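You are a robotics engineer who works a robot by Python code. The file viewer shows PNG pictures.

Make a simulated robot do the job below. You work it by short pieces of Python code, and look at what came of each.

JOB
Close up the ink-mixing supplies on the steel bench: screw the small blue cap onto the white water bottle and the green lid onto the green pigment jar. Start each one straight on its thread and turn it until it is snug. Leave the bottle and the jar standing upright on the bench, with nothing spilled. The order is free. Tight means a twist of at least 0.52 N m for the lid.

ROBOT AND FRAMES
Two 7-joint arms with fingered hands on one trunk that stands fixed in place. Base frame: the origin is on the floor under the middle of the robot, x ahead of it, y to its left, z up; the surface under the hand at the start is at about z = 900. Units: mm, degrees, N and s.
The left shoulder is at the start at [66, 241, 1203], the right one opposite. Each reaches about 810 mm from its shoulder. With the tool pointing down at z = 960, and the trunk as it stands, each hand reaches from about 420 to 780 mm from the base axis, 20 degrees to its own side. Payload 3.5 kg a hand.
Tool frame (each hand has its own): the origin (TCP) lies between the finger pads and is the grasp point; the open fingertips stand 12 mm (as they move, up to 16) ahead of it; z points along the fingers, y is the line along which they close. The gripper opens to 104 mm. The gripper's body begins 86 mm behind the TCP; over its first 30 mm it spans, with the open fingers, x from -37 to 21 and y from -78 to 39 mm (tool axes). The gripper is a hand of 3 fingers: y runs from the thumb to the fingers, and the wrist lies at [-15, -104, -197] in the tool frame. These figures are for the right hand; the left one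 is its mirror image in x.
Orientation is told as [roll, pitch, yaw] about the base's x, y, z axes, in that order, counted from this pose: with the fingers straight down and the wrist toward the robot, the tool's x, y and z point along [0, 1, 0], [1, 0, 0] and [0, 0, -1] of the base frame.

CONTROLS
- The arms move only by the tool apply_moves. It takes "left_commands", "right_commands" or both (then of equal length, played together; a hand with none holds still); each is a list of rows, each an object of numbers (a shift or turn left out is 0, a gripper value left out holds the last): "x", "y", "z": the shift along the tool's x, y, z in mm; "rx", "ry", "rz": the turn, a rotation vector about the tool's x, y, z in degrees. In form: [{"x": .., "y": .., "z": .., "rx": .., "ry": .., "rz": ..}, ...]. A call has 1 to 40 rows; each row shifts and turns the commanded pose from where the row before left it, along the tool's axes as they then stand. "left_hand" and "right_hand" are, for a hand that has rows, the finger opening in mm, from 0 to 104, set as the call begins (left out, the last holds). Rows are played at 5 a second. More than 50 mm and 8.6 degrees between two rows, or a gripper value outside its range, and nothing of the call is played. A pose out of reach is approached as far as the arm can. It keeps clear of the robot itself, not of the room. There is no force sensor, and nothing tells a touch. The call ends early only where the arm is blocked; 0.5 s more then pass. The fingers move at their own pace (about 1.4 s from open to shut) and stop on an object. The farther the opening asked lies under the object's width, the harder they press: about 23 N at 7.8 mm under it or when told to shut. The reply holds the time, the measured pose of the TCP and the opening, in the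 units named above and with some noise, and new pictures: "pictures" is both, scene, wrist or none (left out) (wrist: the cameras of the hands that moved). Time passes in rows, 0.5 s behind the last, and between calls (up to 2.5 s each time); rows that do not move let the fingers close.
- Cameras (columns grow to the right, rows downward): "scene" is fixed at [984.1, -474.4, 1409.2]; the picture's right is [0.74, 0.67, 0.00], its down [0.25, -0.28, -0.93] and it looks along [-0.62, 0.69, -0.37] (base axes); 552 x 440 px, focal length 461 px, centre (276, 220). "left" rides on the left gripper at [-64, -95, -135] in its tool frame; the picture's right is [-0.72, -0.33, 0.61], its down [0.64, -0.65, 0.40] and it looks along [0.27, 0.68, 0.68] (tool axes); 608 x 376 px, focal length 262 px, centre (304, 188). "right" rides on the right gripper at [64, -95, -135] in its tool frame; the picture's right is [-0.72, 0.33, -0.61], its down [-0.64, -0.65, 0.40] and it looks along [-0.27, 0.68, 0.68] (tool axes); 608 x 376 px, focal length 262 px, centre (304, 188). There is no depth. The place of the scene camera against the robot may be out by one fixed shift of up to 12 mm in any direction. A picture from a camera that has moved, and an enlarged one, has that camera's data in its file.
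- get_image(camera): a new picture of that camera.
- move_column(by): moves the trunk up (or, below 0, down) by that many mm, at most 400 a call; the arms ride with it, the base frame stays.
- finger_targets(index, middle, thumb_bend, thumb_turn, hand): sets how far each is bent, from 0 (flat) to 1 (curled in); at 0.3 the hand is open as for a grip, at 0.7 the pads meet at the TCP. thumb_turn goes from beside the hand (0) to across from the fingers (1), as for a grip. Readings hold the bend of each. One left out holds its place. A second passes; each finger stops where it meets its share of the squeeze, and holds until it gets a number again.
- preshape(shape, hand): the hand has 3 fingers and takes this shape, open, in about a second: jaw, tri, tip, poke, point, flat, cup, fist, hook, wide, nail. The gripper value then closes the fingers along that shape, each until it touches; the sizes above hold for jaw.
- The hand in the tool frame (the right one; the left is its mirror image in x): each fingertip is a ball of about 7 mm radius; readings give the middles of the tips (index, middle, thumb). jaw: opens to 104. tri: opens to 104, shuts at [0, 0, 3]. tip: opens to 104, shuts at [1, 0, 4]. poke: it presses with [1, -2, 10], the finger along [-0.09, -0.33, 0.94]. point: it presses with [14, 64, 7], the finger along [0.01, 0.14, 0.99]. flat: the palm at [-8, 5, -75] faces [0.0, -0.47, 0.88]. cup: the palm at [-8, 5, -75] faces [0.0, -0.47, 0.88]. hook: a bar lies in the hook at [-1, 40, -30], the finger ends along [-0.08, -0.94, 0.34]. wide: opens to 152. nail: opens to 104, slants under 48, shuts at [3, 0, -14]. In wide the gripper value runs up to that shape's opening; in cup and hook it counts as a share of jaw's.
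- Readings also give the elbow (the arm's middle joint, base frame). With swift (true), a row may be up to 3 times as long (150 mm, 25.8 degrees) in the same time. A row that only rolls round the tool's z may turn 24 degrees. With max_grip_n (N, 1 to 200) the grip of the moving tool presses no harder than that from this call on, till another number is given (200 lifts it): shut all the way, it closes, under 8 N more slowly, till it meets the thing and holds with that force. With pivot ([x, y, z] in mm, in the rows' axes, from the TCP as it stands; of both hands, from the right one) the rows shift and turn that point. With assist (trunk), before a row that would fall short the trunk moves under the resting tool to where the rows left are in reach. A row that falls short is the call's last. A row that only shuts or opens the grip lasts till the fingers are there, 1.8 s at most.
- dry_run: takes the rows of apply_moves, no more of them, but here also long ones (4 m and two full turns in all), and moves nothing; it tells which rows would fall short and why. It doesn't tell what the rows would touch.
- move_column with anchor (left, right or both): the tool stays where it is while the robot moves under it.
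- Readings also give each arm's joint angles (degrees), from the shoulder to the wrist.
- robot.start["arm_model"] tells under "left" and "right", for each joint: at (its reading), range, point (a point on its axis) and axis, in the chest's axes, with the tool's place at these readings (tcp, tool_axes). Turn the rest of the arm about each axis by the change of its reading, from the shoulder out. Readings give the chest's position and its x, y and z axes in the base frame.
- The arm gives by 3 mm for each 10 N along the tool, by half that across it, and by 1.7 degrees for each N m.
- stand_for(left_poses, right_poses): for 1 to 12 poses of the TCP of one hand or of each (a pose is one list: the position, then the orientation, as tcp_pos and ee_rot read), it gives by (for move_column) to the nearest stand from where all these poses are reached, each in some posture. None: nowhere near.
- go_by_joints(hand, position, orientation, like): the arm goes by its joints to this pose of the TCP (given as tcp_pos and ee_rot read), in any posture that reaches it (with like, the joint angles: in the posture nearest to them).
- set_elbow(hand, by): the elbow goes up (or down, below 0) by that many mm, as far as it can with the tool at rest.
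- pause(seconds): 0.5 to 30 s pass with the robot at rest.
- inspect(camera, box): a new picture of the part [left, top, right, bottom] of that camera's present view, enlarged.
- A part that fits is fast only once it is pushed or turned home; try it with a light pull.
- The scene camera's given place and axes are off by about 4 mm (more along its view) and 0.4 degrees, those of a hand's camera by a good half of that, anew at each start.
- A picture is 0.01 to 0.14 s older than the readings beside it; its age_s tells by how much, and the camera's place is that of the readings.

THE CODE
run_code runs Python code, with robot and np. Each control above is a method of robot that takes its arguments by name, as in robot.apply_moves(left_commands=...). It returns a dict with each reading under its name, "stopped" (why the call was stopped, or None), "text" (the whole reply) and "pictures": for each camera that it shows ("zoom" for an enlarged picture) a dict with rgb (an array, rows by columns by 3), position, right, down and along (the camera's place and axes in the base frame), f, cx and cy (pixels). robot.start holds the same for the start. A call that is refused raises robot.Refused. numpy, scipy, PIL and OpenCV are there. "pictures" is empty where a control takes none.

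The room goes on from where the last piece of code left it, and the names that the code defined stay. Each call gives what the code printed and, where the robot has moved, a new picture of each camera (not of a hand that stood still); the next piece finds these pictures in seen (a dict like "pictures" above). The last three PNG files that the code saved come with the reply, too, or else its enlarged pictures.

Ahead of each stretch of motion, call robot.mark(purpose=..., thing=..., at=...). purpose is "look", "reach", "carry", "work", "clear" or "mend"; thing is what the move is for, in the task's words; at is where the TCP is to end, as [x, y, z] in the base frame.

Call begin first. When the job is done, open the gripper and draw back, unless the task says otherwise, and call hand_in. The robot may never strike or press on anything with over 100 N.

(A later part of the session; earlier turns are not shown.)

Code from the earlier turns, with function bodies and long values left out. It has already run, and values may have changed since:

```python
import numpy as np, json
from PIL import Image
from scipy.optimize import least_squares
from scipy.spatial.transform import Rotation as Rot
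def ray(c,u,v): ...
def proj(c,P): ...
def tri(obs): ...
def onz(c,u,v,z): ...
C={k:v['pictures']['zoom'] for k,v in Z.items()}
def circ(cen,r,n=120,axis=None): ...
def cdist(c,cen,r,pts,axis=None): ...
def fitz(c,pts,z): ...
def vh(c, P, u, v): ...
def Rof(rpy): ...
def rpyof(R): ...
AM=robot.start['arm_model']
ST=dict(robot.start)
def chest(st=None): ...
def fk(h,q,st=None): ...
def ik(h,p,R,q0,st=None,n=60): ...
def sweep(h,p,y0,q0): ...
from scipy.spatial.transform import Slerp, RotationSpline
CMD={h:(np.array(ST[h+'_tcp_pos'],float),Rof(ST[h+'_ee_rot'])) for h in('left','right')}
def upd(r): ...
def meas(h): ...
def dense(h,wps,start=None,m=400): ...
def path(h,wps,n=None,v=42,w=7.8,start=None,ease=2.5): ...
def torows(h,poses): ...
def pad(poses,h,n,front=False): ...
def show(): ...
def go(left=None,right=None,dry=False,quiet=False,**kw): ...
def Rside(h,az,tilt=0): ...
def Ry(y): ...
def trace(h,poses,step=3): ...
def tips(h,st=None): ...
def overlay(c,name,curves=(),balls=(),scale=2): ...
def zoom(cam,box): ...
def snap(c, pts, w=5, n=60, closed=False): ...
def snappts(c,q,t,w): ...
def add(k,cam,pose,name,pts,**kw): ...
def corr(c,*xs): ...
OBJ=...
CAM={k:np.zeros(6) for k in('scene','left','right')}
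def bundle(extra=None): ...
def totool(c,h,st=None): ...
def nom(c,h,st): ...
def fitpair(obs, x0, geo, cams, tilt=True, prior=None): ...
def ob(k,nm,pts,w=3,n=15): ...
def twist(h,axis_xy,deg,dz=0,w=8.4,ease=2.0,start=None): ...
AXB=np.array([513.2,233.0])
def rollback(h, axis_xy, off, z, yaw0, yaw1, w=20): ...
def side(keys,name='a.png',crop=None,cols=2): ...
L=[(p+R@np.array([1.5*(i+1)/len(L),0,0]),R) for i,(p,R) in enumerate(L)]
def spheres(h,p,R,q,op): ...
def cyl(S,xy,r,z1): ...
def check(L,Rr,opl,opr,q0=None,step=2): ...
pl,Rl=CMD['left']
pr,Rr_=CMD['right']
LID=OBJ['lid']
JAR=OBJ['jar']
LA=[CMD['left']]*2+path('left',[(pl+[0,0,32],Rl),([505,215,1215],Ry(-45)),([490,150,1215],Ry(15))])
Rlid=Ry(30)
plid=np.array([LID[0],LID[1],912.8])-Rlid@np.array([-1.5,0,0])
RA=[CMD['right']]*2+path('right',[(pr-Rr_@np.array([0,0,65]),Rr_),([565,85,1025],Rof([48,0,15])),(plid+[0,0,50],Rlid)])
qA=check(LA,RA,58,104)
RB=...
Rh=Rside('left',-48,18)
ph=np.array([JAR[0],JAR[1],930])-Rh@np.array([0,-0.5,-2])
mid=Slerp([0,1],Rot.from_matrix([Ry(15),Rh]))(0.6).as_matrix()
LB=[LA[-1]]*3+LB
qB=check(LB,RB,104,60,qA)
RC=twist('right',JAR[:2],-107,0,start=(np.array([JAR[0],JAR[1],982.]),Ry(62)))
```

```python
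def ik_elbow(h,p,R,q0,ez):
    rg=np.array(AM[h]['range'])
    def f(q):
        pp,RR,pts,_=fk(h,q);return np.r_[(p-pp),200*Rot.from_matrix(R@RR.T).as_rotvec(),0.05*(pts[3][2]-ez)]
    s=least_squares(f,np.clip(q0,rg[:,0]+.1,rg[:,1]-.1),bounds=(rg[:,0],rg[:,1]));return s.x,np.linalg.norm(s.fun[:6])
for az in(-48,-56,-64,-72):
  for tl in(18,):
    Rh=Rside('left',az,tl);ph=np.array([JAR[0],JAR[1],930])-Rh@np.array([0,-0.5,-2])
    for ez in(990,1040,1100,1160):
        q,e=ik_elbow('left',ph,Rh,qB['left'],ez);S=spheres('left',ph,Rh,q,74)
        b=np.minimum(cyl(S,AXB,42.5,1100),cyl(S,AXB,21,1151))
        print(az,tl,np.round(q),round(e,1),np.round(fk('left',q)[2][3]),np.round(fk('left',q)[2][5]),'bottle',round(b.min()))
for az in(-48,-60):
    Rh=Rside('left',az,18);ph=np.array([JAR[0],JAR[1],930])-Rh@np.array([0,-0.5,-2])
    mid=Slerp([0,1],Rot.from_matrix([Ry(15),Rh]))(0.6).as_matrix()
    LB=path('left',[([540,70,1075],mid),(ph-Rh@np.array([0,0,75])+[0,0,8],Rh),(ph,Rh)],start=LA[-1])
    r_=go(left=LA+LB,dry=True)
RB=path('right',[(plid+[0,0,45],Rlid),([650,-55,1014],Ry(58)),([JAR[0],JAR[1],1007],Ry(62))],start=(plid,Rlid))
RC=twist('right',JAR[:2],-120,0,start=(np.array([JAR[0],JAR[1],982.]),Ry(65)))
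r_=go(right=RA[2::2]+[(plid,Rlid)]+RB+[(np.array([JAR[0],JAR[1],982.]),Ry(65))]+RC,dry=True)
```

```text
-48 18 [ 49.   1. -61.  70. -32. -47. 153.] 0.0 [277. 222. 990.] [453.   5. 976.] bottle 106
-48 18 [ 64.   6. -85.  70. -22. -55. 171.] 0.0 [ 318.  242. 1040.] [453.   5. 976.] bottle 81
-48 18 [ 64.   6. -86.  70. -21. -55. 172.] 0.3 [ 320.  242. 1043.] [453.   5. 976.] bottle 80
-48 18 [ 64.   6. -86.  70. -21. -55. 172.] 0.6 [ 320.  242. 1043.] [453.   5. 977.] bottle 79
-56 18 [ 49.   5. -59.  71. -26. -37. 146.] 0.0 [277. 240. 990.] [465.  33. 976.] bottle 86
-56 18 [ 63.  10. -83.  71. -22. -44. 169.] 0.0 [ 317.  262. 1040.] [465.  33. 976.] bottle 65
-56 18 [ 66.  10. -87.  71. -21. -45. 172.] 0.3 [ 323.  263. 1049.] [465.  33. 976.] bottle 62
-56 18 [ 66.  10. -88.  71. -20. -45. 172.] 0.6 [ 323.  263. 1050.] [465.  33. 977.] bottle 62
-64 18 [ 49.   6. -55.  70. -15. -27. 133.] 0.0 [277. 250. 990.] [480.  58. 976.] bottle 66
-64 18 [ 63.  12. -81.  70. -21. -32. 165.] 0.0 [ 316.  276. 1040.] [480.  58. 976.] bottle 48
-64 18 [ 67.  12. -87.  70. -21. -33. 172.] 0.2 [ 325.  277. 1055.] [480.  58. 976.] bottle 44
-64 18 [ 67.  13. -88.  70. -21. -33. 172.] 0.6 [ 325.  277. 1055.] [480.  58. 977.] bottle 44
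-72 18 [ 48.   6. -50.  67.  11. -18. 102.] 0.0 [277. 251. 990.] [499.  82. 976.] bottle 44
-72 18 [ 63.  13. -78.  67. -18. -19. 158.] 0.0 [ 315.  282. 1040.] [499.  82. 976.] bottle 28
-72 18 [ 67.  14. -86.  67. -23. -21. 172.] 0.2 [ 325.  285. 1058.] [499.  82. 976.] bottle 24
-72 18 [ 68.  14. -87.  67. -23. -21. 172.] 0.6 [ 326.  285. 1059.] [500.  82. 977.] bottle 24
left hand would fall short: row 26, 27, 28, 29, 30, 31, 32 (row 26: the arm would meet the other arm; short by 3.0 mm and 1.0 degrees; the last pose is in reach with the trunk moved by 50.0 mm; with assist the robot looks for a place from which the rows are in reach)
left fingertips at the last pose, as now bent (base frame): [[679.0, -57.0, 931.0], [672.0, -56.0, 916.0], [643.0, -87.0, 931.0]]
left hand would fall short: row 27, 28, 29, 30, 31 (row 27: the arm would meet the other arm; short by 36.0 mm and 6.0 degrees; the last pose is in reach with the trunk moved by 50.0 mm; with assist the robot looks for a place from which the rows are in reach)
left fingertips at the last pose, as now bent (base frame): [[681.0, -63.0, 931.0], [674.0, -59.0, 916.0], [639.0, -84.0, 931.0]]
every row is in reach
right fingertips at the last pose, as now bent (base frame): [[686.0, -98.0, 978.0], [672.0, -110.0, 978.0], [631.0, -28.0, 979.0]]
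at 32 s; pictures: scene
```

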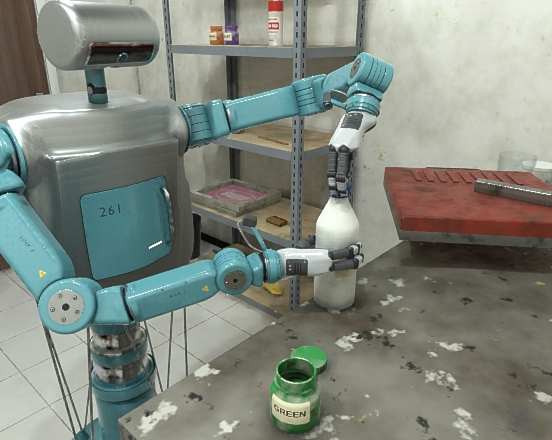

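```python
robot.mark(purpose='clear',thing='white water bottle',at=RA[4][0].round(1).tolist())
r_=go(left=LA,right=RA,dry=True)
assert 'every row is in reach' in r_['text']
robot.mark(purpose='reach',thing='green lid',at=RA[-1][0].round(1).tolist())
r=go(left=LA,right=RA,left_hand=70,right_hand=104,pictures='both')
ST10=dict(ST)
C['s10']=zoom('scene',[295,145,387,218])
C['s10b']=zoom('scene',[290,175,410,325])
C['r10_lid']=zoom('right',[170,190,340,295])
```

```text
every row is in reach
left fingertips at the last pose, as now bent (base frame): [[513.0, 151.0, 1209.0], [505.0, 165.0, 1210.0], [467.0, 140.0, 1211.0]]
right fingertips at the last pose, as now bent (base frame): [[633.0, 64.0, 959.0], [643.0, 49.0, 959.0], [558.0, 15.0, 960.0]]
left pos [ 490.3  151.2 1213.4] rot [0.0, 0.1, 15.0] err [ 0.3  1.2 -1.6] [-0.03  0.1   0.  ] open 71.0 
   tips [[-6.3, 42.8, 4.5], [10.7, 42.0, 4.3], [0.1, -43.0, 3.5]] q [145.6, 33.1, -109.1, 106.0, 93.8, -83.9, 82.9] elbow [253.0, 382.5, 1393.5]
right pos [597.2  37.4 963.2] rot [0.0, 0.0, 30.4] err [-2.   0.2  0.4] [-0.  -0.   0.4] open 95.7 
   tips [[6.5, 58.5, 2.3], [-10.5, 59.7, 4.4], [0.6, -60.8, 2.0]] q [98.6, 9.3, -100.7, 73.4, 69.2, -50.9, 44.0] elbow [368.0, -261.3, 1206.1]
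t 41.2 stopped None chest [45.7, 0.8, 1205.9]
at 42 s; pictures: scene, right, left, 088_zoom.png, 089_zoom.png, 090_zoom.png
```

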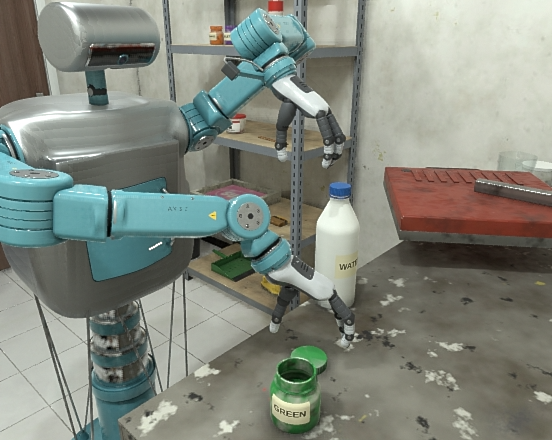

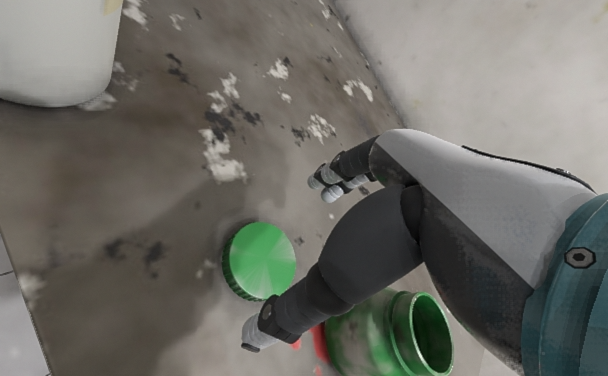

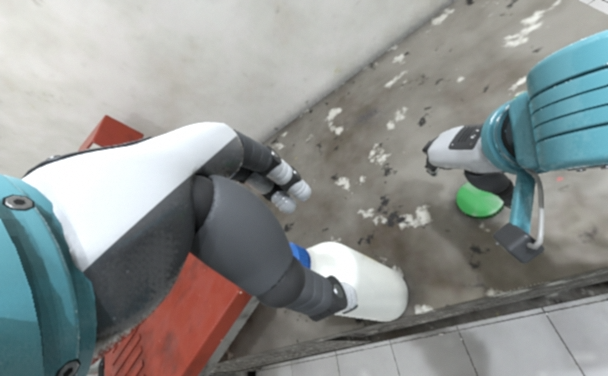

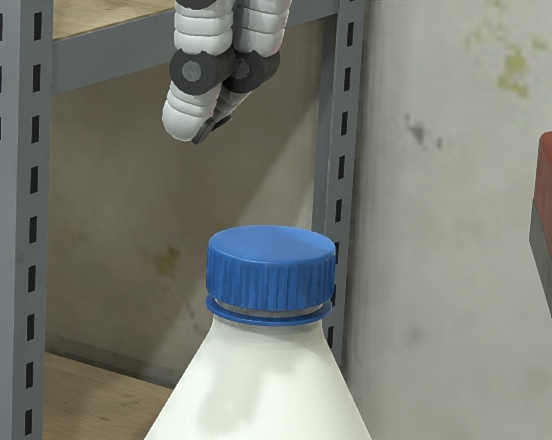

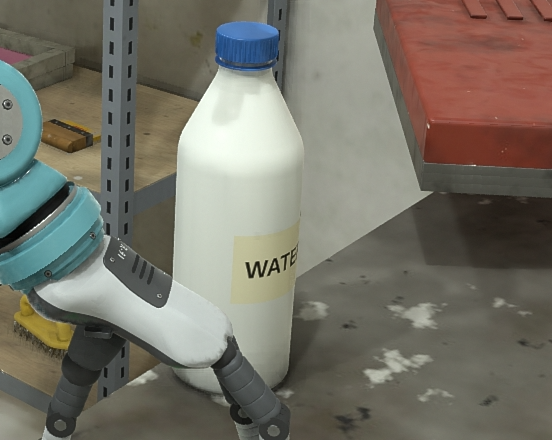

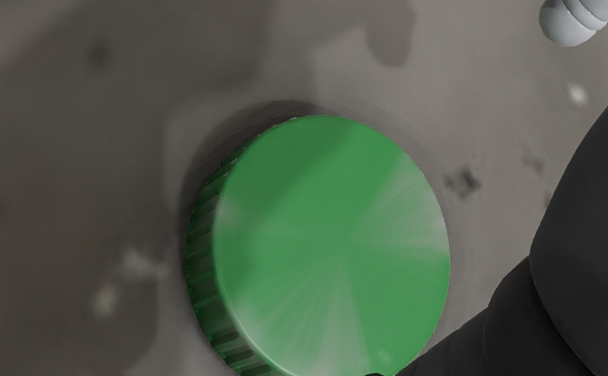

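```python
C['r10_lid']=nom(zoom('right',[190,210,340,305]),'right',ST10)
C['r10_jar']=nom(zoom('right',[325,282,477,376]),'right',ST10)
for k,nm in(('r10_lid','lid'),('r10_jar','jar')):
    c=corr(C[k],CAM['right']);overlay(c,k+'.png',curves=[circ(OBJ[nm][:3],OBJ[nm][3])]+([circ([*OBJ[nm][:2],899.6],30.6)] if nm=='lid' else []))
```

```text
at 44 s; pictures: r10_lid.png, r10_jar.png
```

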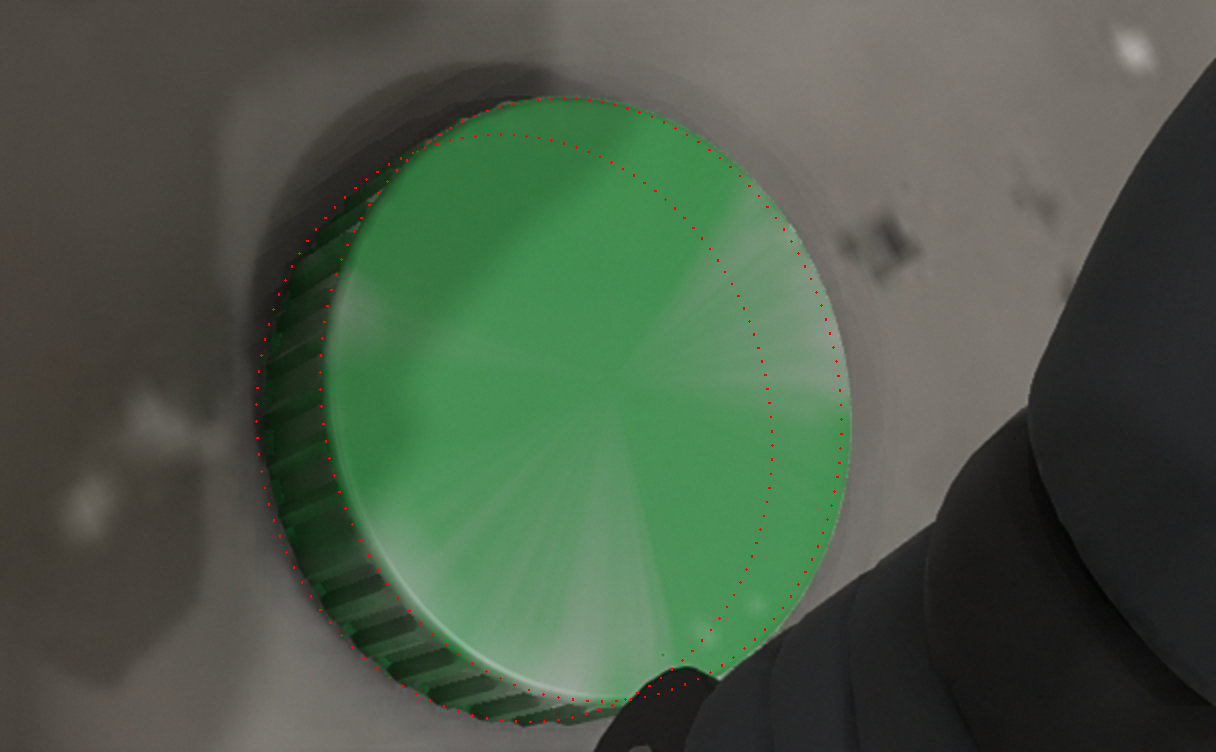

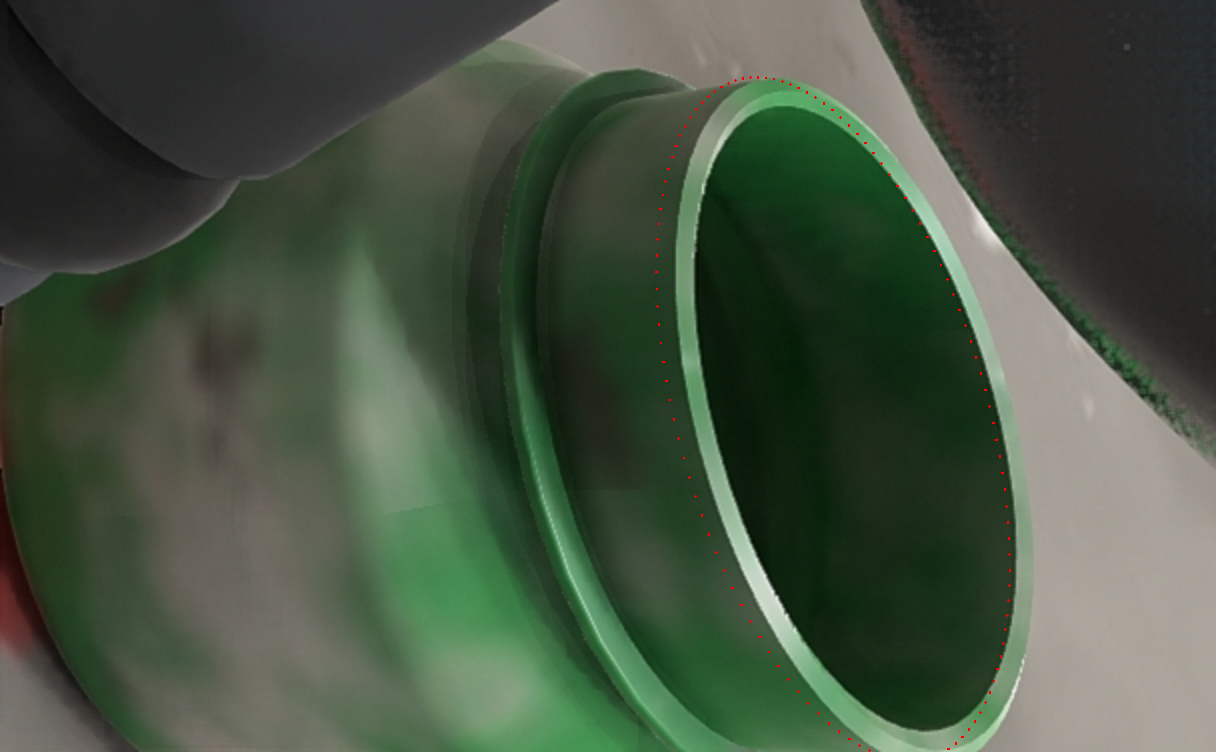

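```python
h2=lambda pts:[(u/2,v/2) for u,v in pts]
add('r10_lid','right','r10','lid',h2([(470,118),(560,96),(660,118),(750,182),(820,290),(851,420),(838,535),(795,615)]),w=4,n=30)
add('r10_lid','right','r10','lid',h2([(345,260),(325,380),(345,500),(410,610),(500,680),(590,702)]),w=3,n=20)
add('r10_jar','right','r10','jar',h2([(770,78),(830,100),(900,180),(965,290),(1012,420),(1033,560),(1020,690)]),w=4,n=30)
add('r10_jar','right','r10','jar',h2([(725,102),(688,170),(675,270),(688,410),(725,550),(785,670),(850,738)]),w=3,n=25)
PS=bundle(extra=lambda ob:np.array([(ob['cap'][2]-15.3-900)/0.7]))
LID=OBJ['lid'];JAR=OBJ['jar']
C['s10c']=zoom('scene',[295,145,387,218]);C['s10d']=zoom('scene',[290,175,410,325])
side(['s10','s10c','s10b','s10d'])
```

```text
s_lid lid 25 mean 0.02 sd 0.06 mm
r_jar lid 25 mean 0.00 sd 0.17 mm
r_jar lid 15 mean 0.07 sd 0.16 mm
l_jar lid 20 mean -0.01 sd 0.30 mm
s_lid jar 23 mean 0.04 sd 0.06 mm
s_lid jar 15 mean 0.02 sd 0.04 mm
r_jar jar 13 mean -0.11 sd 0.10 mm
r_jar jar 15 mean -0.07 sd 0.10 mm
r1_jar jar 15 mean 0.01 sd 0.27 mm
r1_jar jar 20 mean -0.04 sd 0.09 mm
s_cap cap 20 mean -0.10 sd 0.07 mm
s_cap cap 12 mean -0.08 sd 0.06 mm
l_bot cap 12 mean 0.07 sd 0.11 mm
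l1_cap cap 29 mean 0.00 sd 0.08 mm
l1_cap cap 15 mean 0.02 sd 0.07 mm
s_neck bot 15 mean -0.05 sd 0.13 mm
l_bot bot 15 mean -0.01 sd 0.06 mm
s_neck bot 2 mean -0.04 sd 0.05 mm
r1_neck bot 25 mean -0.02 sd 0.18 mm
r10_lid lid 29 mean -0.03 sd 0.09 mm
r10_lid lid 15 mean -0.02 sd 0.22 mm
r10_jar jar 22 mean 0.33 sd 0.67 mm
r10_jar jar 14 mean -0.02 sd 0.04 mm
tip [-0.6  0.1]
tip [-0.8  1. ]
tip [ 0.9 -0.3]
tip [-0.3 -0.9]
scene [ 2.94 -5.67  4.2   0.12  0.   -0.13] [1.69 1.61 1.72 0.11 0.12 0.1 ]
left [ 0.3   1.52 -1.99 -0.03 -0.05  0.04] [0.8  0.94 1.41 0.15 0.13 0.14]
right [-1.15 -1.65 -2.65  0.12 -0.09  0.04] [0.75 0.75 0.74 0.13 0.11 0.1 ]
lid [599.6  36.5 914.4  30.2] [0.9 0.6 0.7 0.1]
jar [656.5 -66.4 983.   27.6] [0.9 0.6 0.6 0.1]
cap [600.1 265.6 915.5  19.6] [0.8 0.7 0.6 0.1]
bot [ 512.4  232.9 1147.8   17.2] [0.6 0.7 0.4 0.2]
at 46 s; pictures: a.png
```

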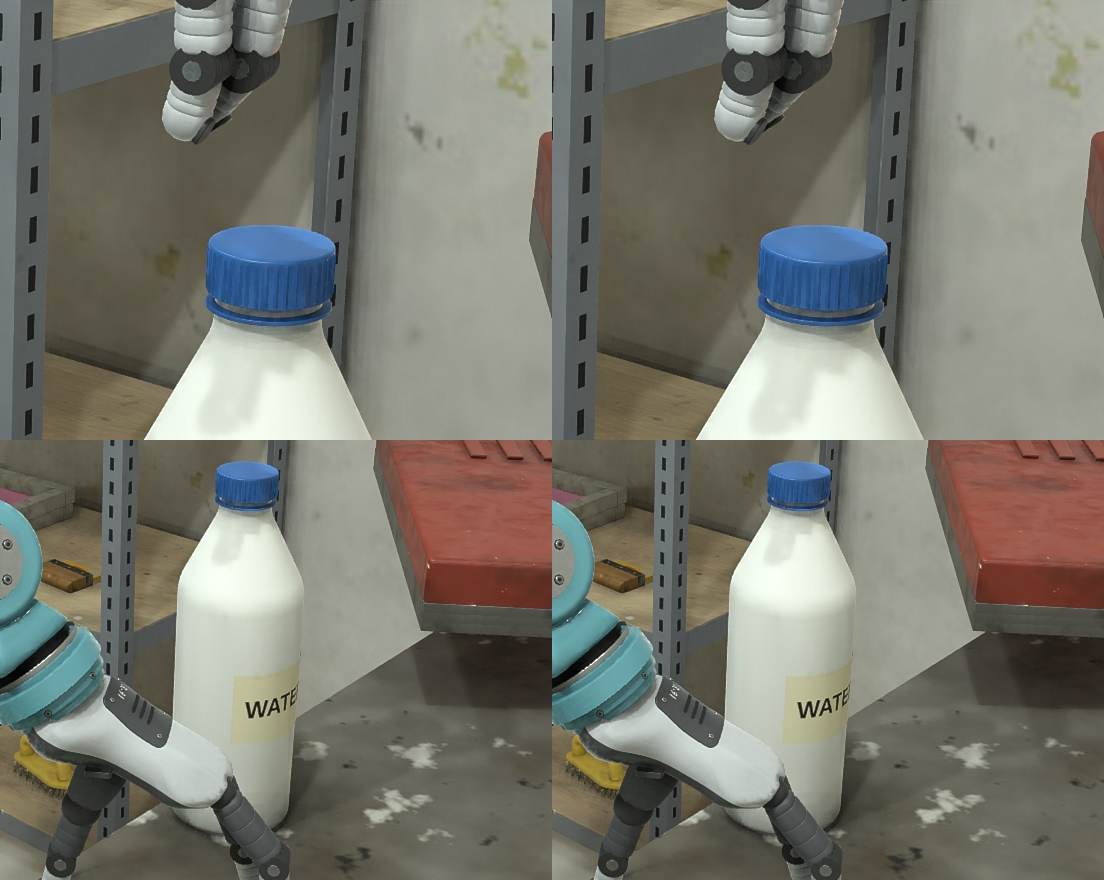

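```python
plid=np.array([LID[0],LID[1],912.7])-Rlid@np.array([-1.5,0,0])
robot.mark(purpose='reach',thing='green lid',at=plid.round(1).tolist())
r=go(right=path('right',[(plid+[0,0,25],Rlid),(plid,Rlid)],n=5),right_hand=82)
r=go(right=[CMD['right']],right_hand=0)
ST11=dict(ST)
C['r11']=nom(zoom('right',[215,175,375,290]),'right',ST11)
C['s11']=zoom('scene',[262,315,354,388])
c=corr(C['r11'],CAM['right']);overlay(c,'a.png',curves=[circ(LID[:3],LID[3]),circ([*LID[:2],900],30.6)])
c=corr(C['s11'],CAM['scene']);overlay(c,'b.png',curves=[circ(LID[:3],LID[3]),circ([*LID[:2],900],30.6)])
```

```text
left pos [ 490.3  151.1 1213.4] rot [0.0, 0.1, 15.0] err [ 0.3  1.1 -1.6] [-0.03  0.1   0.  ] open 71.0 
   tips [[-6.3, 42.8, 4.5], [10.7, 42.0, 4.3], [0.1, -43.0, 3.5]] q [145.6, 33.2, -109.1, 106.0, 93.8, -83.9, 82.9] elbow [253.0, 382.5, 1393.5]
right pos [598.9  38.1 913. ] rot [0.1, 0.1, 30.4] err [0.1 0.3 0.3] [0.04 0.14 0.4 ] open 81.3 
   tips [[5.7, 47.7, 4.5], [-11.2, 48.3, 4.3], [-0.2, -47.8, 2.4]] q [93.1, 8.2, -102.2, 70.7, 64.2, -47.2, 45.5] elbow [367.6, -255.3, 1175.3]
t 47.3 stopped None chest [45.7, 0.8, 1205.9]
left pos [ 490.3  151.2 1213.3] rot [0.0, 0.1, 15.0] err [ 0.3  1.2 -1.7] [-0.03  0.1   0.  ] open 71.0 
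   tips [[-6.3, 42.8, 4.5], [10.7, 42.0, 4.3], [0.1, -43.0, 3.5]] q [145.6, 33.2, -109.1, 106.0, 93.8, -83.9, 82.9] elbow [253.0, 382.5, 1393.5]
right pos [598.3  39.  913.5] rot [0.1, 0.0, 30.4] err [-0.5  1.2  0.8] [0.09 0.05 0.4 ] open 52.9 
   tips [[5.9, 32.0, 4.6], [-10.8, 34.2, 4.2], [-0.3, -35.5, 3.7]] q [93.2, 8.2, -102.2, 70.8, 64.1, -47.2, 45.6] elbow [367.6, -255.3, 1175.3]
t 48.9 stopped None chest [45.7, 0.8, 1206.0]
at 49 s; pictures: scene, right, a.png, b.png
```

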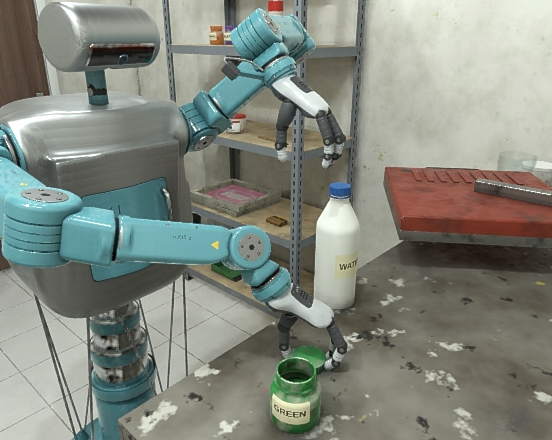

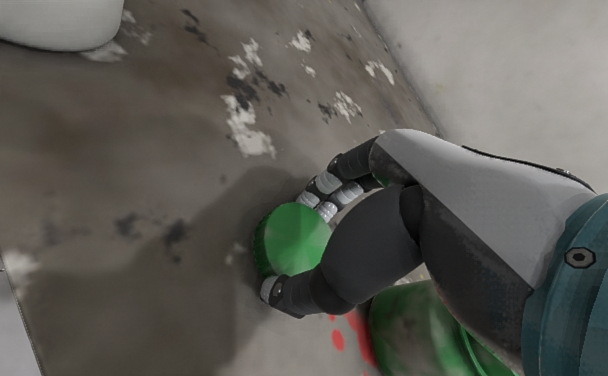

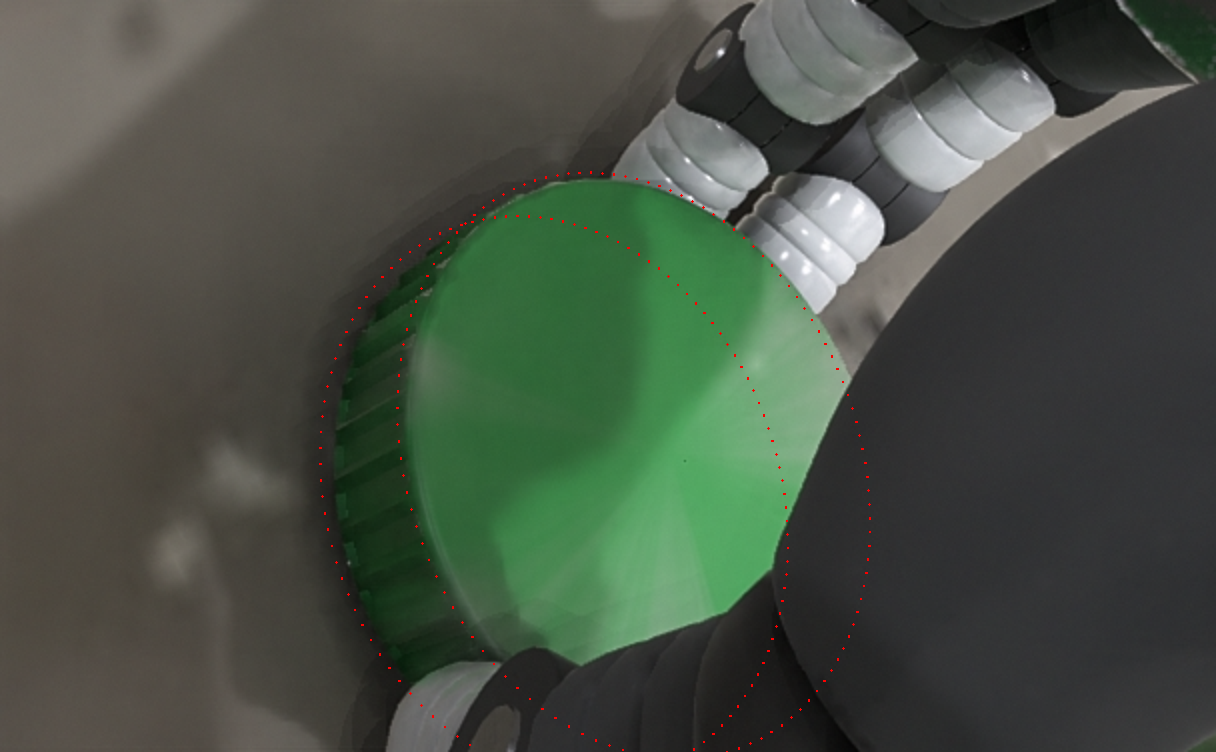

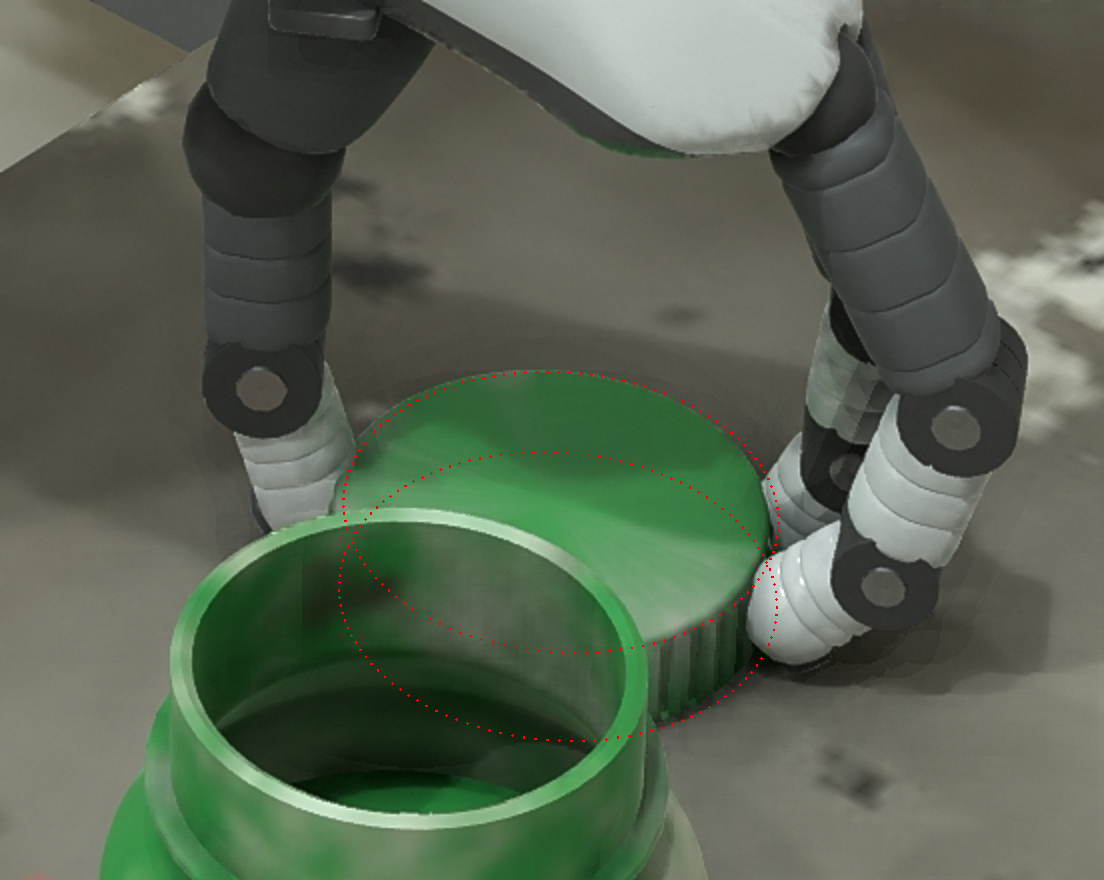

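```python
LIDT=np.array([-2.0,-1.1,12.7])
YJ=64
pj=np.array([JAR[0],JAR[1],JAR[2]+12])-Ry(YJ)@LIDT
RB=path('right',[(plid+[0,0,45],Rlid),(plid+[12,-22,100],Ry(42)),([648,-52,1016],Ry(58)),(pj,Ry(YJ))],n=11)
Rh=Rside('left',-52,18);ph=np.array([JAR[0],JAR[1],930])-Rh@np.array([0,-0.5,-1])
mid=Slerp([0,1],Rot.from_matrix([Ry(15),Rh]))(0.62).as_matrix()
LB=path('left',[([545,55,1085],mid),(ph-Rh@np.array([0,0,75])+[0,0,10],Rh),(ph,Rh)],v=36,w=7)
LB=[CMD['left']]*3+LB
print(len(LB),len(RB));qB=check(LB,RB,104,56,step=1)
r_=go(left=LB,right=RB,dry=True)
```

```text
19 11
 0 | l [ 490  150 1215] bot 66(1) jar 309(0) bench 303(1) e0.000 | r [599  38 918] bot 121(17) jar 57(12) bench 6(1) e0.000 | hh 146 8 16
 1 | l [ 490  150 1215] bot 66(1) jar 309(0) bench 303(1) e0.000 | r [599  38 934] bot 121(17) jar 64(12) bench 22(1) e0.000 | hh 139 8 16
 2 | l [ 490  150 1215] bot 66(1) jar 309(0) bench 303(1) e0.000 | r [599  38 962] bot 123(17) jar 69(1) bench 49(1) e0.000 | hh 123 8 17
 3 | l [ 491  147 1212] bot 65(1) jar 305(0) bench 300(1) e0.000 | r [602  32 988] bot 139(17) jar 69(1) bench 75(1) e0.000 | hh 111 8 17
 4 | l [ 493  140 1204] bot 64(1) jar 295(0) bench 292(1) e0.000 | r [ 608   21 1010] bot 160(2) jar 64(8) bench 97(1) e0.000 | hh 106 8 17
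 5 | l [ 498  126 1188] bot 66(1) jar 277(0) bench 276(1) e0.000 | r [ 617    5 1014] bot 174(2) jar 48(8) bench 101(1) e0.000 | hh 110 8 17
 6 | l [ 505  113 1171] bot 66(3) jar 256(0) bench 258(1) e0.000 | r [ 629  -18 1015] bot 196(2) jar 30(8) bench 103(1) e0.000 | hh 124 8 17
 7 | l [ 514   99 1152] bot 67(5) jar 233(0) bench 238(8) e0.000 | r [ 642  -41 1016] bot 219(2) jar 23(8) bench 103(1) e0.000 | hh 141 8 17
 8 | l [ 523   85 1131] bot 64(7) jar 209(0) bench 217(8) e0.000 | r [ 651  -57 1015] bot 233(2) jar 21(1) bench 102(1) e0.000 | hh 139 0 6
 9 | l [ 534   70 1109] bot 63(12) jar 184(0) bench 194(1) e0.000 | r [ 654  -63 1010] bot 238(2) jar 15(1) bench 97(1) e0.000 | hh 126 0 6
10 | l [ 544   56 1086] bot 60(12) jar 157(0) bench 171(1) e0.000 | r [ 655  -65 1008] bot 240(2) jar 13(1) bench 95(1) e0.000 | hh 106 0 4
11 | l [ 557   41 1059] bot 56(12) jar 129(0) bench 143(1) e0.000 | r [ 655  -65 1008] bot 240(2) jar 13(1) bench 95(1) e0.000 | hh 85 0 4
12 | l [ 571   29 1030] bot 65(12) jar 101(0) bench 113(1) e0.000 | r [ 655  -65 1008] bot 240(2) jar 13(1) bench 95(1) e0.000 | hh 66 0 2
13 | l [ 587   15 1001] bot 58(21) jar 77(0) bench 83(1) e0.000 | r [ 655  -65 1008] bot 240(2) jar 13(1) bench 95(1) e0.000 | hh 54 0 2
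14 | l [604   0 975] bot 59(21) jar 55(0) bench 56(1) e0.000 | r [ 655  -65 1008] bot 240(2) jar 13(1) bench 95(1) e0.000 | hh 51 0 0
15 | l [622 -21 954] bot 62(21) jar 34(0) bench 34(1) e0.000 | r [ 655  -65 1008] bot 240(2) jar 13(1) bench 95(1) e0.000 | hh 46 0 0
16 | l [642 -46 939] bot 63(22) jar 17(8) bench 19(1) e0.000 | r [ 655  -65 1008] bot 240(2) jar 13(1) bench 95(1) e0.000 | hh 44 2 0
17 | l [654 -61 932] bot 68(22) jar 13(8) bench 12(1) e0.000 | r [ 655  -65 1008] bot 240(2) jar 13(1) bench 95(1) e0.000 | hh 41 4 0
18 | l [657 -67 930] bot 70(23) jar 12(9) bench 9(1) e0.000 | r [ 655  -65 1008] bot 240(2) jar 13(1) bench 95(1) e0.000 | hh 40 4 0
{'left': array([ 65.,   8., -87.,  72., -20., -51., 172.]), 'right': array([ 95.,  12., -83.,  42., 106., -63., -40.])} {'left': array([ 323.,  256., 1045.]), 'right': array([ 366., -276., 1194.])}
every row is in reach
left fingertips at the last pose, as now bent (base frame): [[693.0, -46.0, 933.0], [690.0, -41.0, 917.0], [624.0, -96.0, 928.0]]
right fingertips at the last pose, as now bent (base frame): [[663.0, -33.0, 1004.0], [680.0, -38.0, 1004.0], [640.0, -96.0, 1005.0]]
at 49 s; pictures: scene
```

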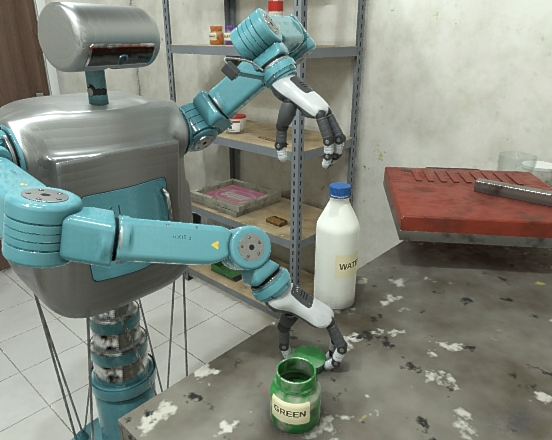

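```python
LB=[CMD['left']]*3+path('left',[([545,55,1085],mid),(ph-Rh@np.array([0,0,62])+[0,0,5],Rh)],v=36,w=7)
q_=check(LB,RB,104,56,step=3)
r_=go(left=LB,right=RB,dry=True)
assert 'every row is in reach' in r_['text']
robot.mark(purpose='carry',thing='green lid',at=pj.round(1).tolist())
r=go(left=LB,right=RB,left_hand=104,pictures='both')
```

```text
0 | l [ 490  150 1215] bot 66(1) jar 309(0) bench 303(1) e0.000 | r [599  38 918] bot 121(17) jar 57(12) bench 6(1) e0.000 | hh 146 8 16
 3 | l [ 491  148 1212] bot 65(1) jar 306(0) bench 300(1) e0.000 | r [602  32 988] bot 139(17) jar 69(1) bench 75(1) e0.000 | hh 111 8 17
 6 | l [ 505  114 1171] bot 65(3) jar 256(0) bench 258(1) e0.000 | r [ 629  -18 1015] bot 196(2) jar 30(8) bench 103(1) e0.000 | hh 125 8 17
 9 | l [ 534   70 1108] bot 62(12) jar 183(0) bench 193(1) e0.000 | r [ 654  -63 1010] bot 238(2) jar 15(1) bench 97(1) e0.000 | hh 125 0 6
12 | l [ 575   22 1030] bot 71(13) jar 95(0) bench 113(1) e0.000 | r [ 655  -65 1008] bot 240(2) jar 13(1) bench 95(1) e0.000 | hh 58 0 2
15 | l [618 -17 959] bot 61(21) jar 37(0) bench 39(1) e0.000 | r [ 655  -65 1008] bot 240(2) jar 13(1) bench 95(1) e0.000 | hh 44 0 0
16 | l [621 -20 954] bot 63(21) jar 34(0) bench 34(1) e0.000 | r [ 655  -65 1008] bot 240(2) jar 13(1) bench 95(1) e0.000 | hh 47 0 0
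{'left': array([ 68.,  21., -91.,  92., -17., -59., 172.]), 'right': array([ 95.,  12., -83.,  42., 106., -63., -40.])} {'left': array([ 321.,  321., 1061.]), 'right': array([ 366., -276., 1194.])}
every row is in reach
left fingertips at the last pose, as now bent (base frame): [[657.0, 1.0, 957.0], [653.0, 5.0, 941.0], [588.0, -49.0, 952.0]]
right fingertips at the last pose, as now bent (base frame): [[663.0, -33.0, 1004.0], [680.0, -38.0, 1004.0], [640.0, -96.0, 1005.0]]
left pos [621.7 -20.5 952.3] rot [-71.6, 0.3, 38.0] err [ 0.5 -0.1 -1.6] [ 0.13  0.48 -0.  ] open 103.8 
   tips [[-6.5, 57.9, 2.8], [11.0, 58.3, 4.0], [0.0, -59.2, 2.3]] q [65.6, 20.8, -87.3, 92.1, -17.2, -58.2, 168.5] elbow [316.2, 318.5, 1052.1]
right pos [ 655.7  -64.  1007.9] rot [0.0, -0.1, 63.9] err [0.5 0.5 0.2] [ 0.09 -0.04 -0.1 ] open 48.1 
   tips [[6.9, 30.8, 3.7], [-11.1, 33.0, 3.9], [-0.3, -35.5, 3.7]] q [95.0, 11.9, -82.7, 41.3, 106.1, -63.0, -39.9] elbow [365.6, -275.0, 1195.4]
t 52.8 stopped None chest [46.2, -0.1, 1206.1]
at 53 s; pictures: scene, right, left
```

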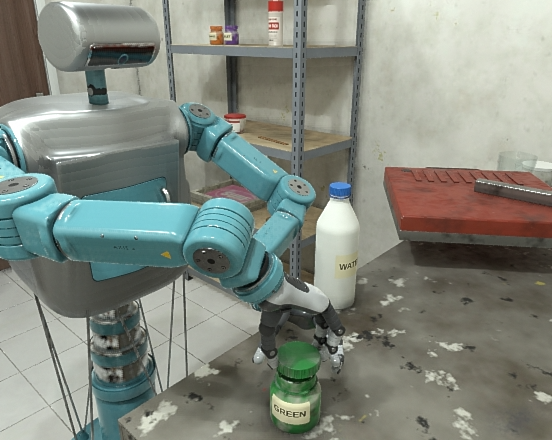

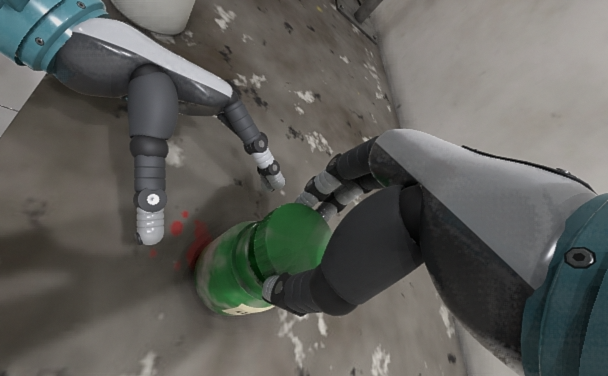

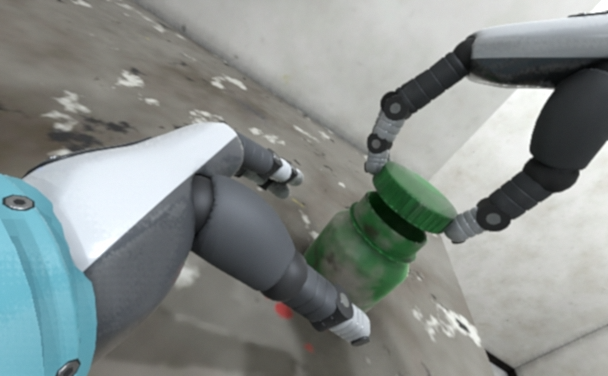

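```python
ST12=dict(ST)
C['l12']=nom(zoom('left',[290,150,500,320]),'left',ST12)
c=corr(C['l12'],CAM['left']);overlay(c,'a.png',curves=[circ(JAR[:3],JAR[3]),circ([*JAR[:2],930],36.6),circ([*JAR[:2],950],36.6),circ([*JAR[:2],907],36.6)])
C['s12']=zoom('scene',[240,325,360,440])
c=corr(C['s12'],CAM['scene']);overlay(c,'b.png',curves=[circ(JAR[:3],JAR[3]),circ([*JAR[:2],930],36.6),circ([*JAR[:2],950],36.6),circ([*JAR[:2],907],36.6)],balls=[(P,7) for h in('left','right') for P in tips(h)])
```

```text
at 53 s; pictures: a.png, b.png
```

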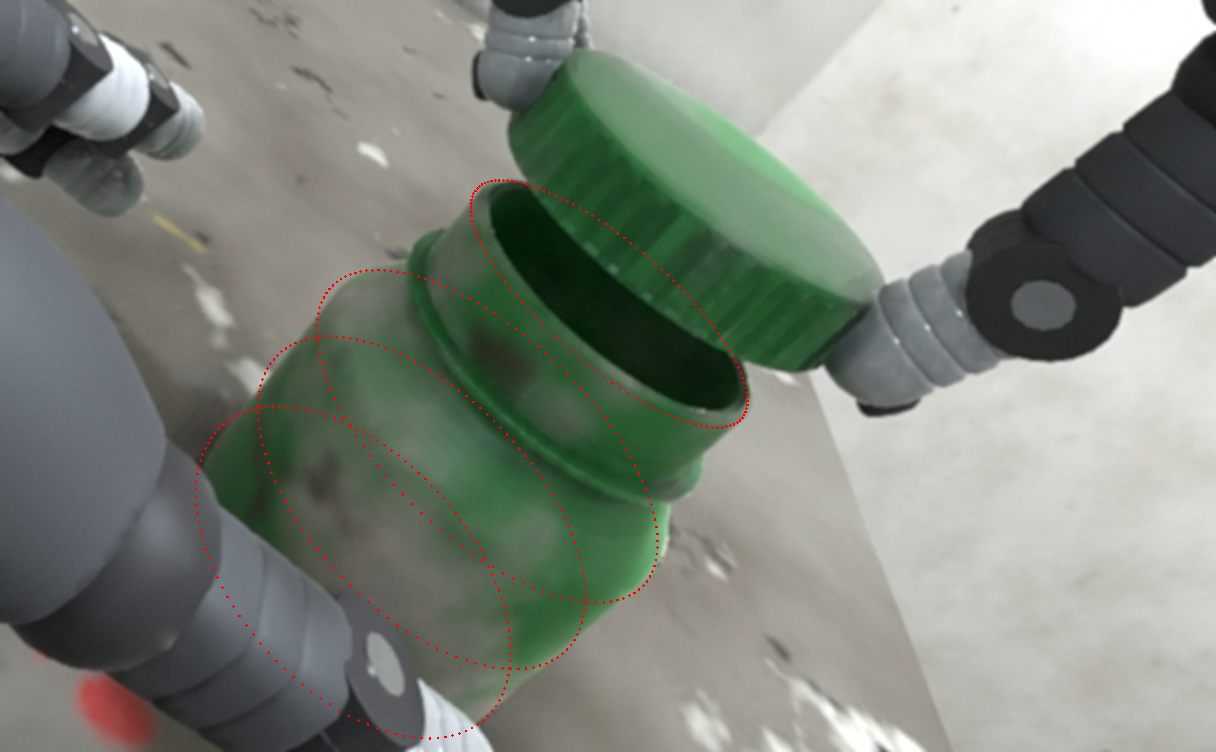

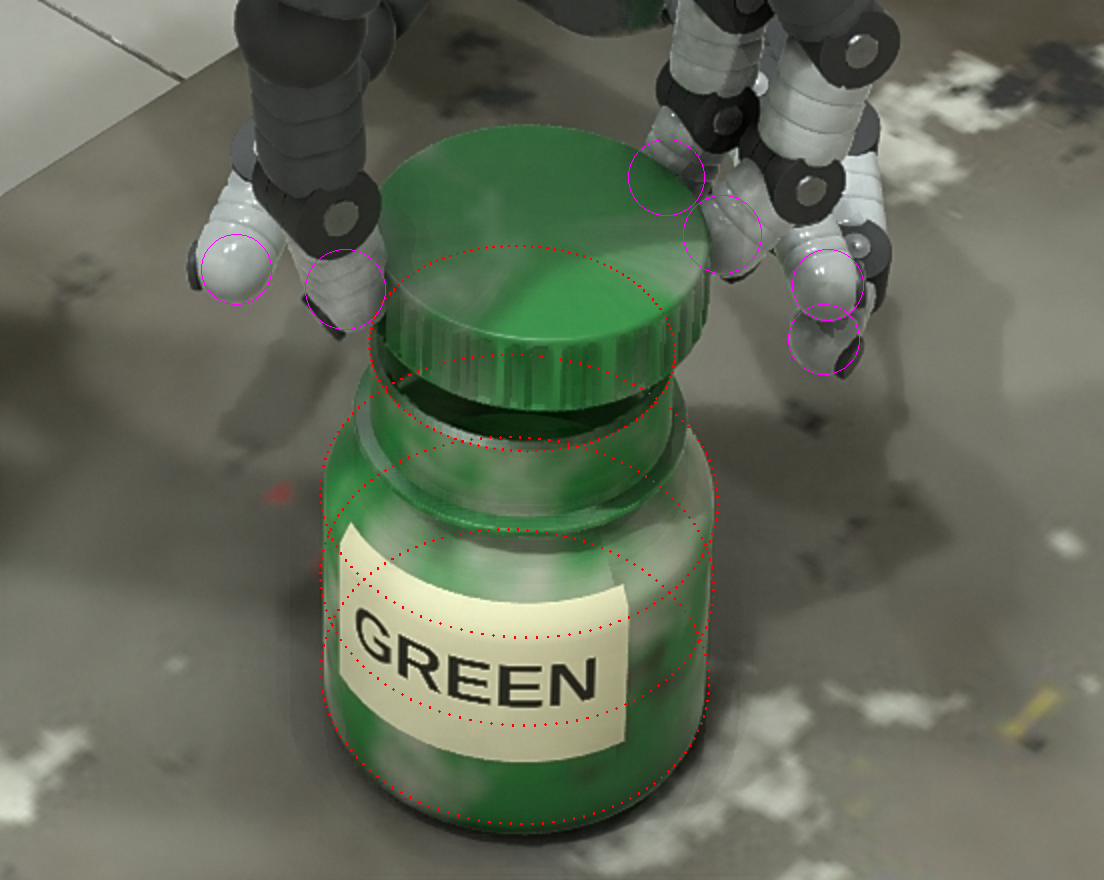

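```python
ph=np.array([JAR[0],JAR[1],930.5])-Rh@np.array([0,-0.8,-1])
L=path('left',[(ph,Rh)],n=5)
r_=go(left=L,dry=True)
assert 'every row is in reach' in r_['text']
robot.mark(purpose='reach',thing='green pigment jar',at=ph.round(1).tolist())
r=go(left=L)
r=go(left=[CMD['left']],left_hand=0)
ST13=dict(ST)
C['s13']=zoom('scene',[252,332,344,405])
C['r13']=nom(zoom('right',[195,190,365,315]),'right',ST13)
C['l13']=nom(zoom('left',[385,90,585,260]),'left',ST13)
```

```text
every row is in reach
left fingertips at the last pose, as now bent (base frame): [[705.0, -35.0, 934.0], [703.0, -31.0, 917.0], [611.0, -105.0, 928.0]]
left pos [657.9 -66.  930.1] rot [-72.1, 0.2, 38.0] err [ 0.2  0.7 -0.1] [-0.2  0.1  0. ] open 103.8 
   tips [[-6.5, 57.9, 2.8], [11.0, 58.3, 4.0], [0.0, -59.2, 2.3]] q [56.6, 7.3, -73.0, 72.5, -24.9, -47.2, 160.3] elbow [302.8, 250.5, 1012.0]
right pos [ 655.4  -63.9 1008.3] rot [0.0, -0.1, 63.9] err [0.2 0.6 0.6] [ 0.09 -0.04 -0.1 ] open 48.1 
   tips [[6.9, 30.8, 3.7], [-11.1, 33.0, 3.9], [-0.3, -35.5, 3.7]] q [95.1, 12.0, -82.7, 41.5, 106.1, -63.0, -39.8] elbow [367.8, -274.4, 1193.1]
t 54.3 stopped None chest [45.9, 0.0, 1205.7]
left pos [657.1 -66.7 929.3] rot [-72.1, 0.1, 37.9] err [-0.6 -0.  -0.9] [-0.14  0.02 -0.1 ] open 65.1 
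   tips [[-5.8, 37.0, 3.9], [10.9, 36.7, 4.1], [-0.5, -42.0, 3.3]] q [56.6, 7.2, -73.1, 72.5, -25.0, -47.2, 160.4] elbow [302.0, 249.0, 1010.1]
right pos [ 655.5  -64.  1008.1] rot [0.0, -0.1, 63.9] err [0.3 0.5 0.4] [ 0.09 -0.04 -0.1 ] open 47.8 
   tips [[5.8, 31.2, 4.1], [-11.1, 33.0, 3.9], [-0.3, -35.5, 3.7]] q [95.1, 12.0, -82.7, 41.5, 106.1, -63.0, -39.8] elbow [367.8, -274.4, 1193.1]
t 56.6 stopped None chest [46.1, 0.0, 1205.7]
at 57 s; pictures: scene, left, 111_zoom.png, 112_zoom.png, 113_zoom.png
```

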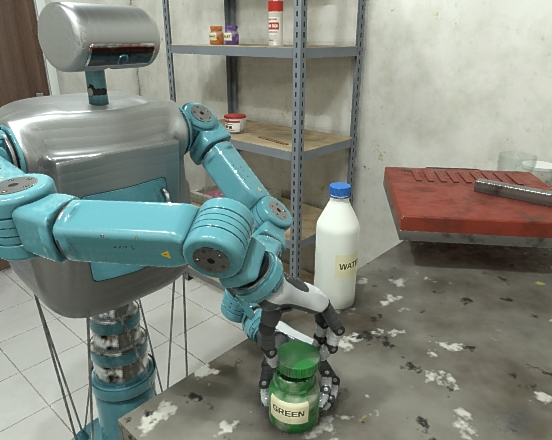

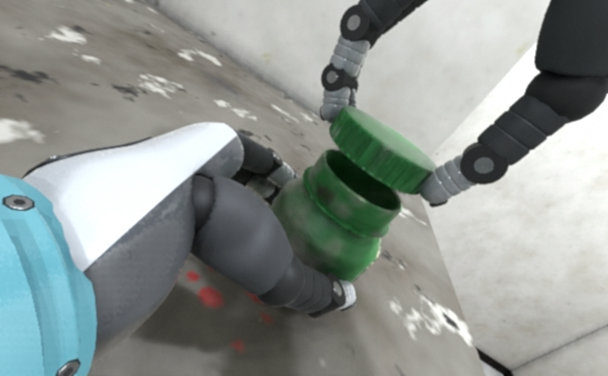

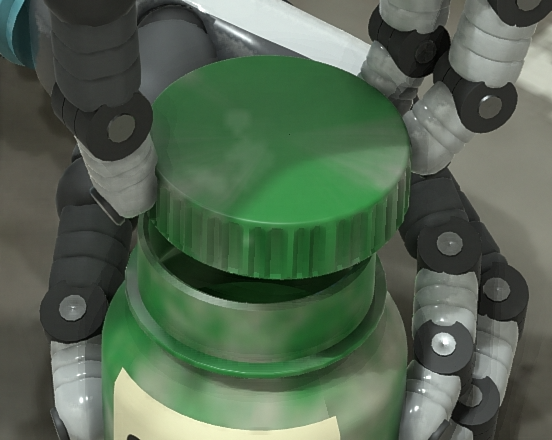

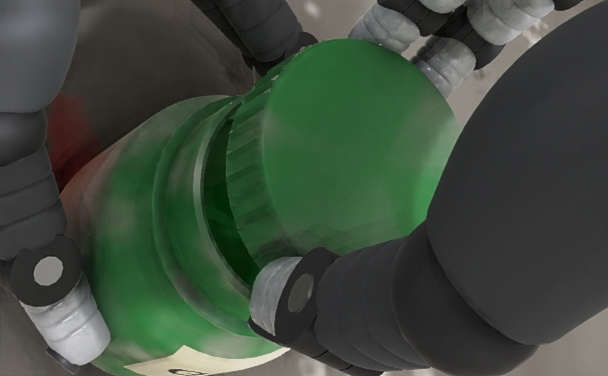

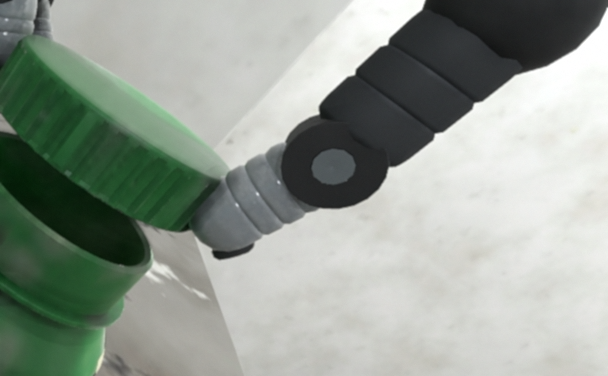

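```python
C['l13']=nom(zoom('left',[275,98,470,228]),'left',ST13)
cams={'s13':corr(C['s13'],CAM['scene']),'r13':corr(C['r13'],CAM['right']),'l13':corr(C['l13'],CAM['left'])}
p,R=meas('right');lc=p+R@LIDT
for k,c in cams.items(): overlay(c,k+'.png',curves=[circ(JAR[:3],27.6,60),circ(lc,30.6,60),circ(lc+[0,0,14.4],30.2,60)])
print(lc)
```

```text
[656.82187435 -65.84780179 995.39809948]
at 57 s; pictures: s13.png, r13.png, l13.png
```

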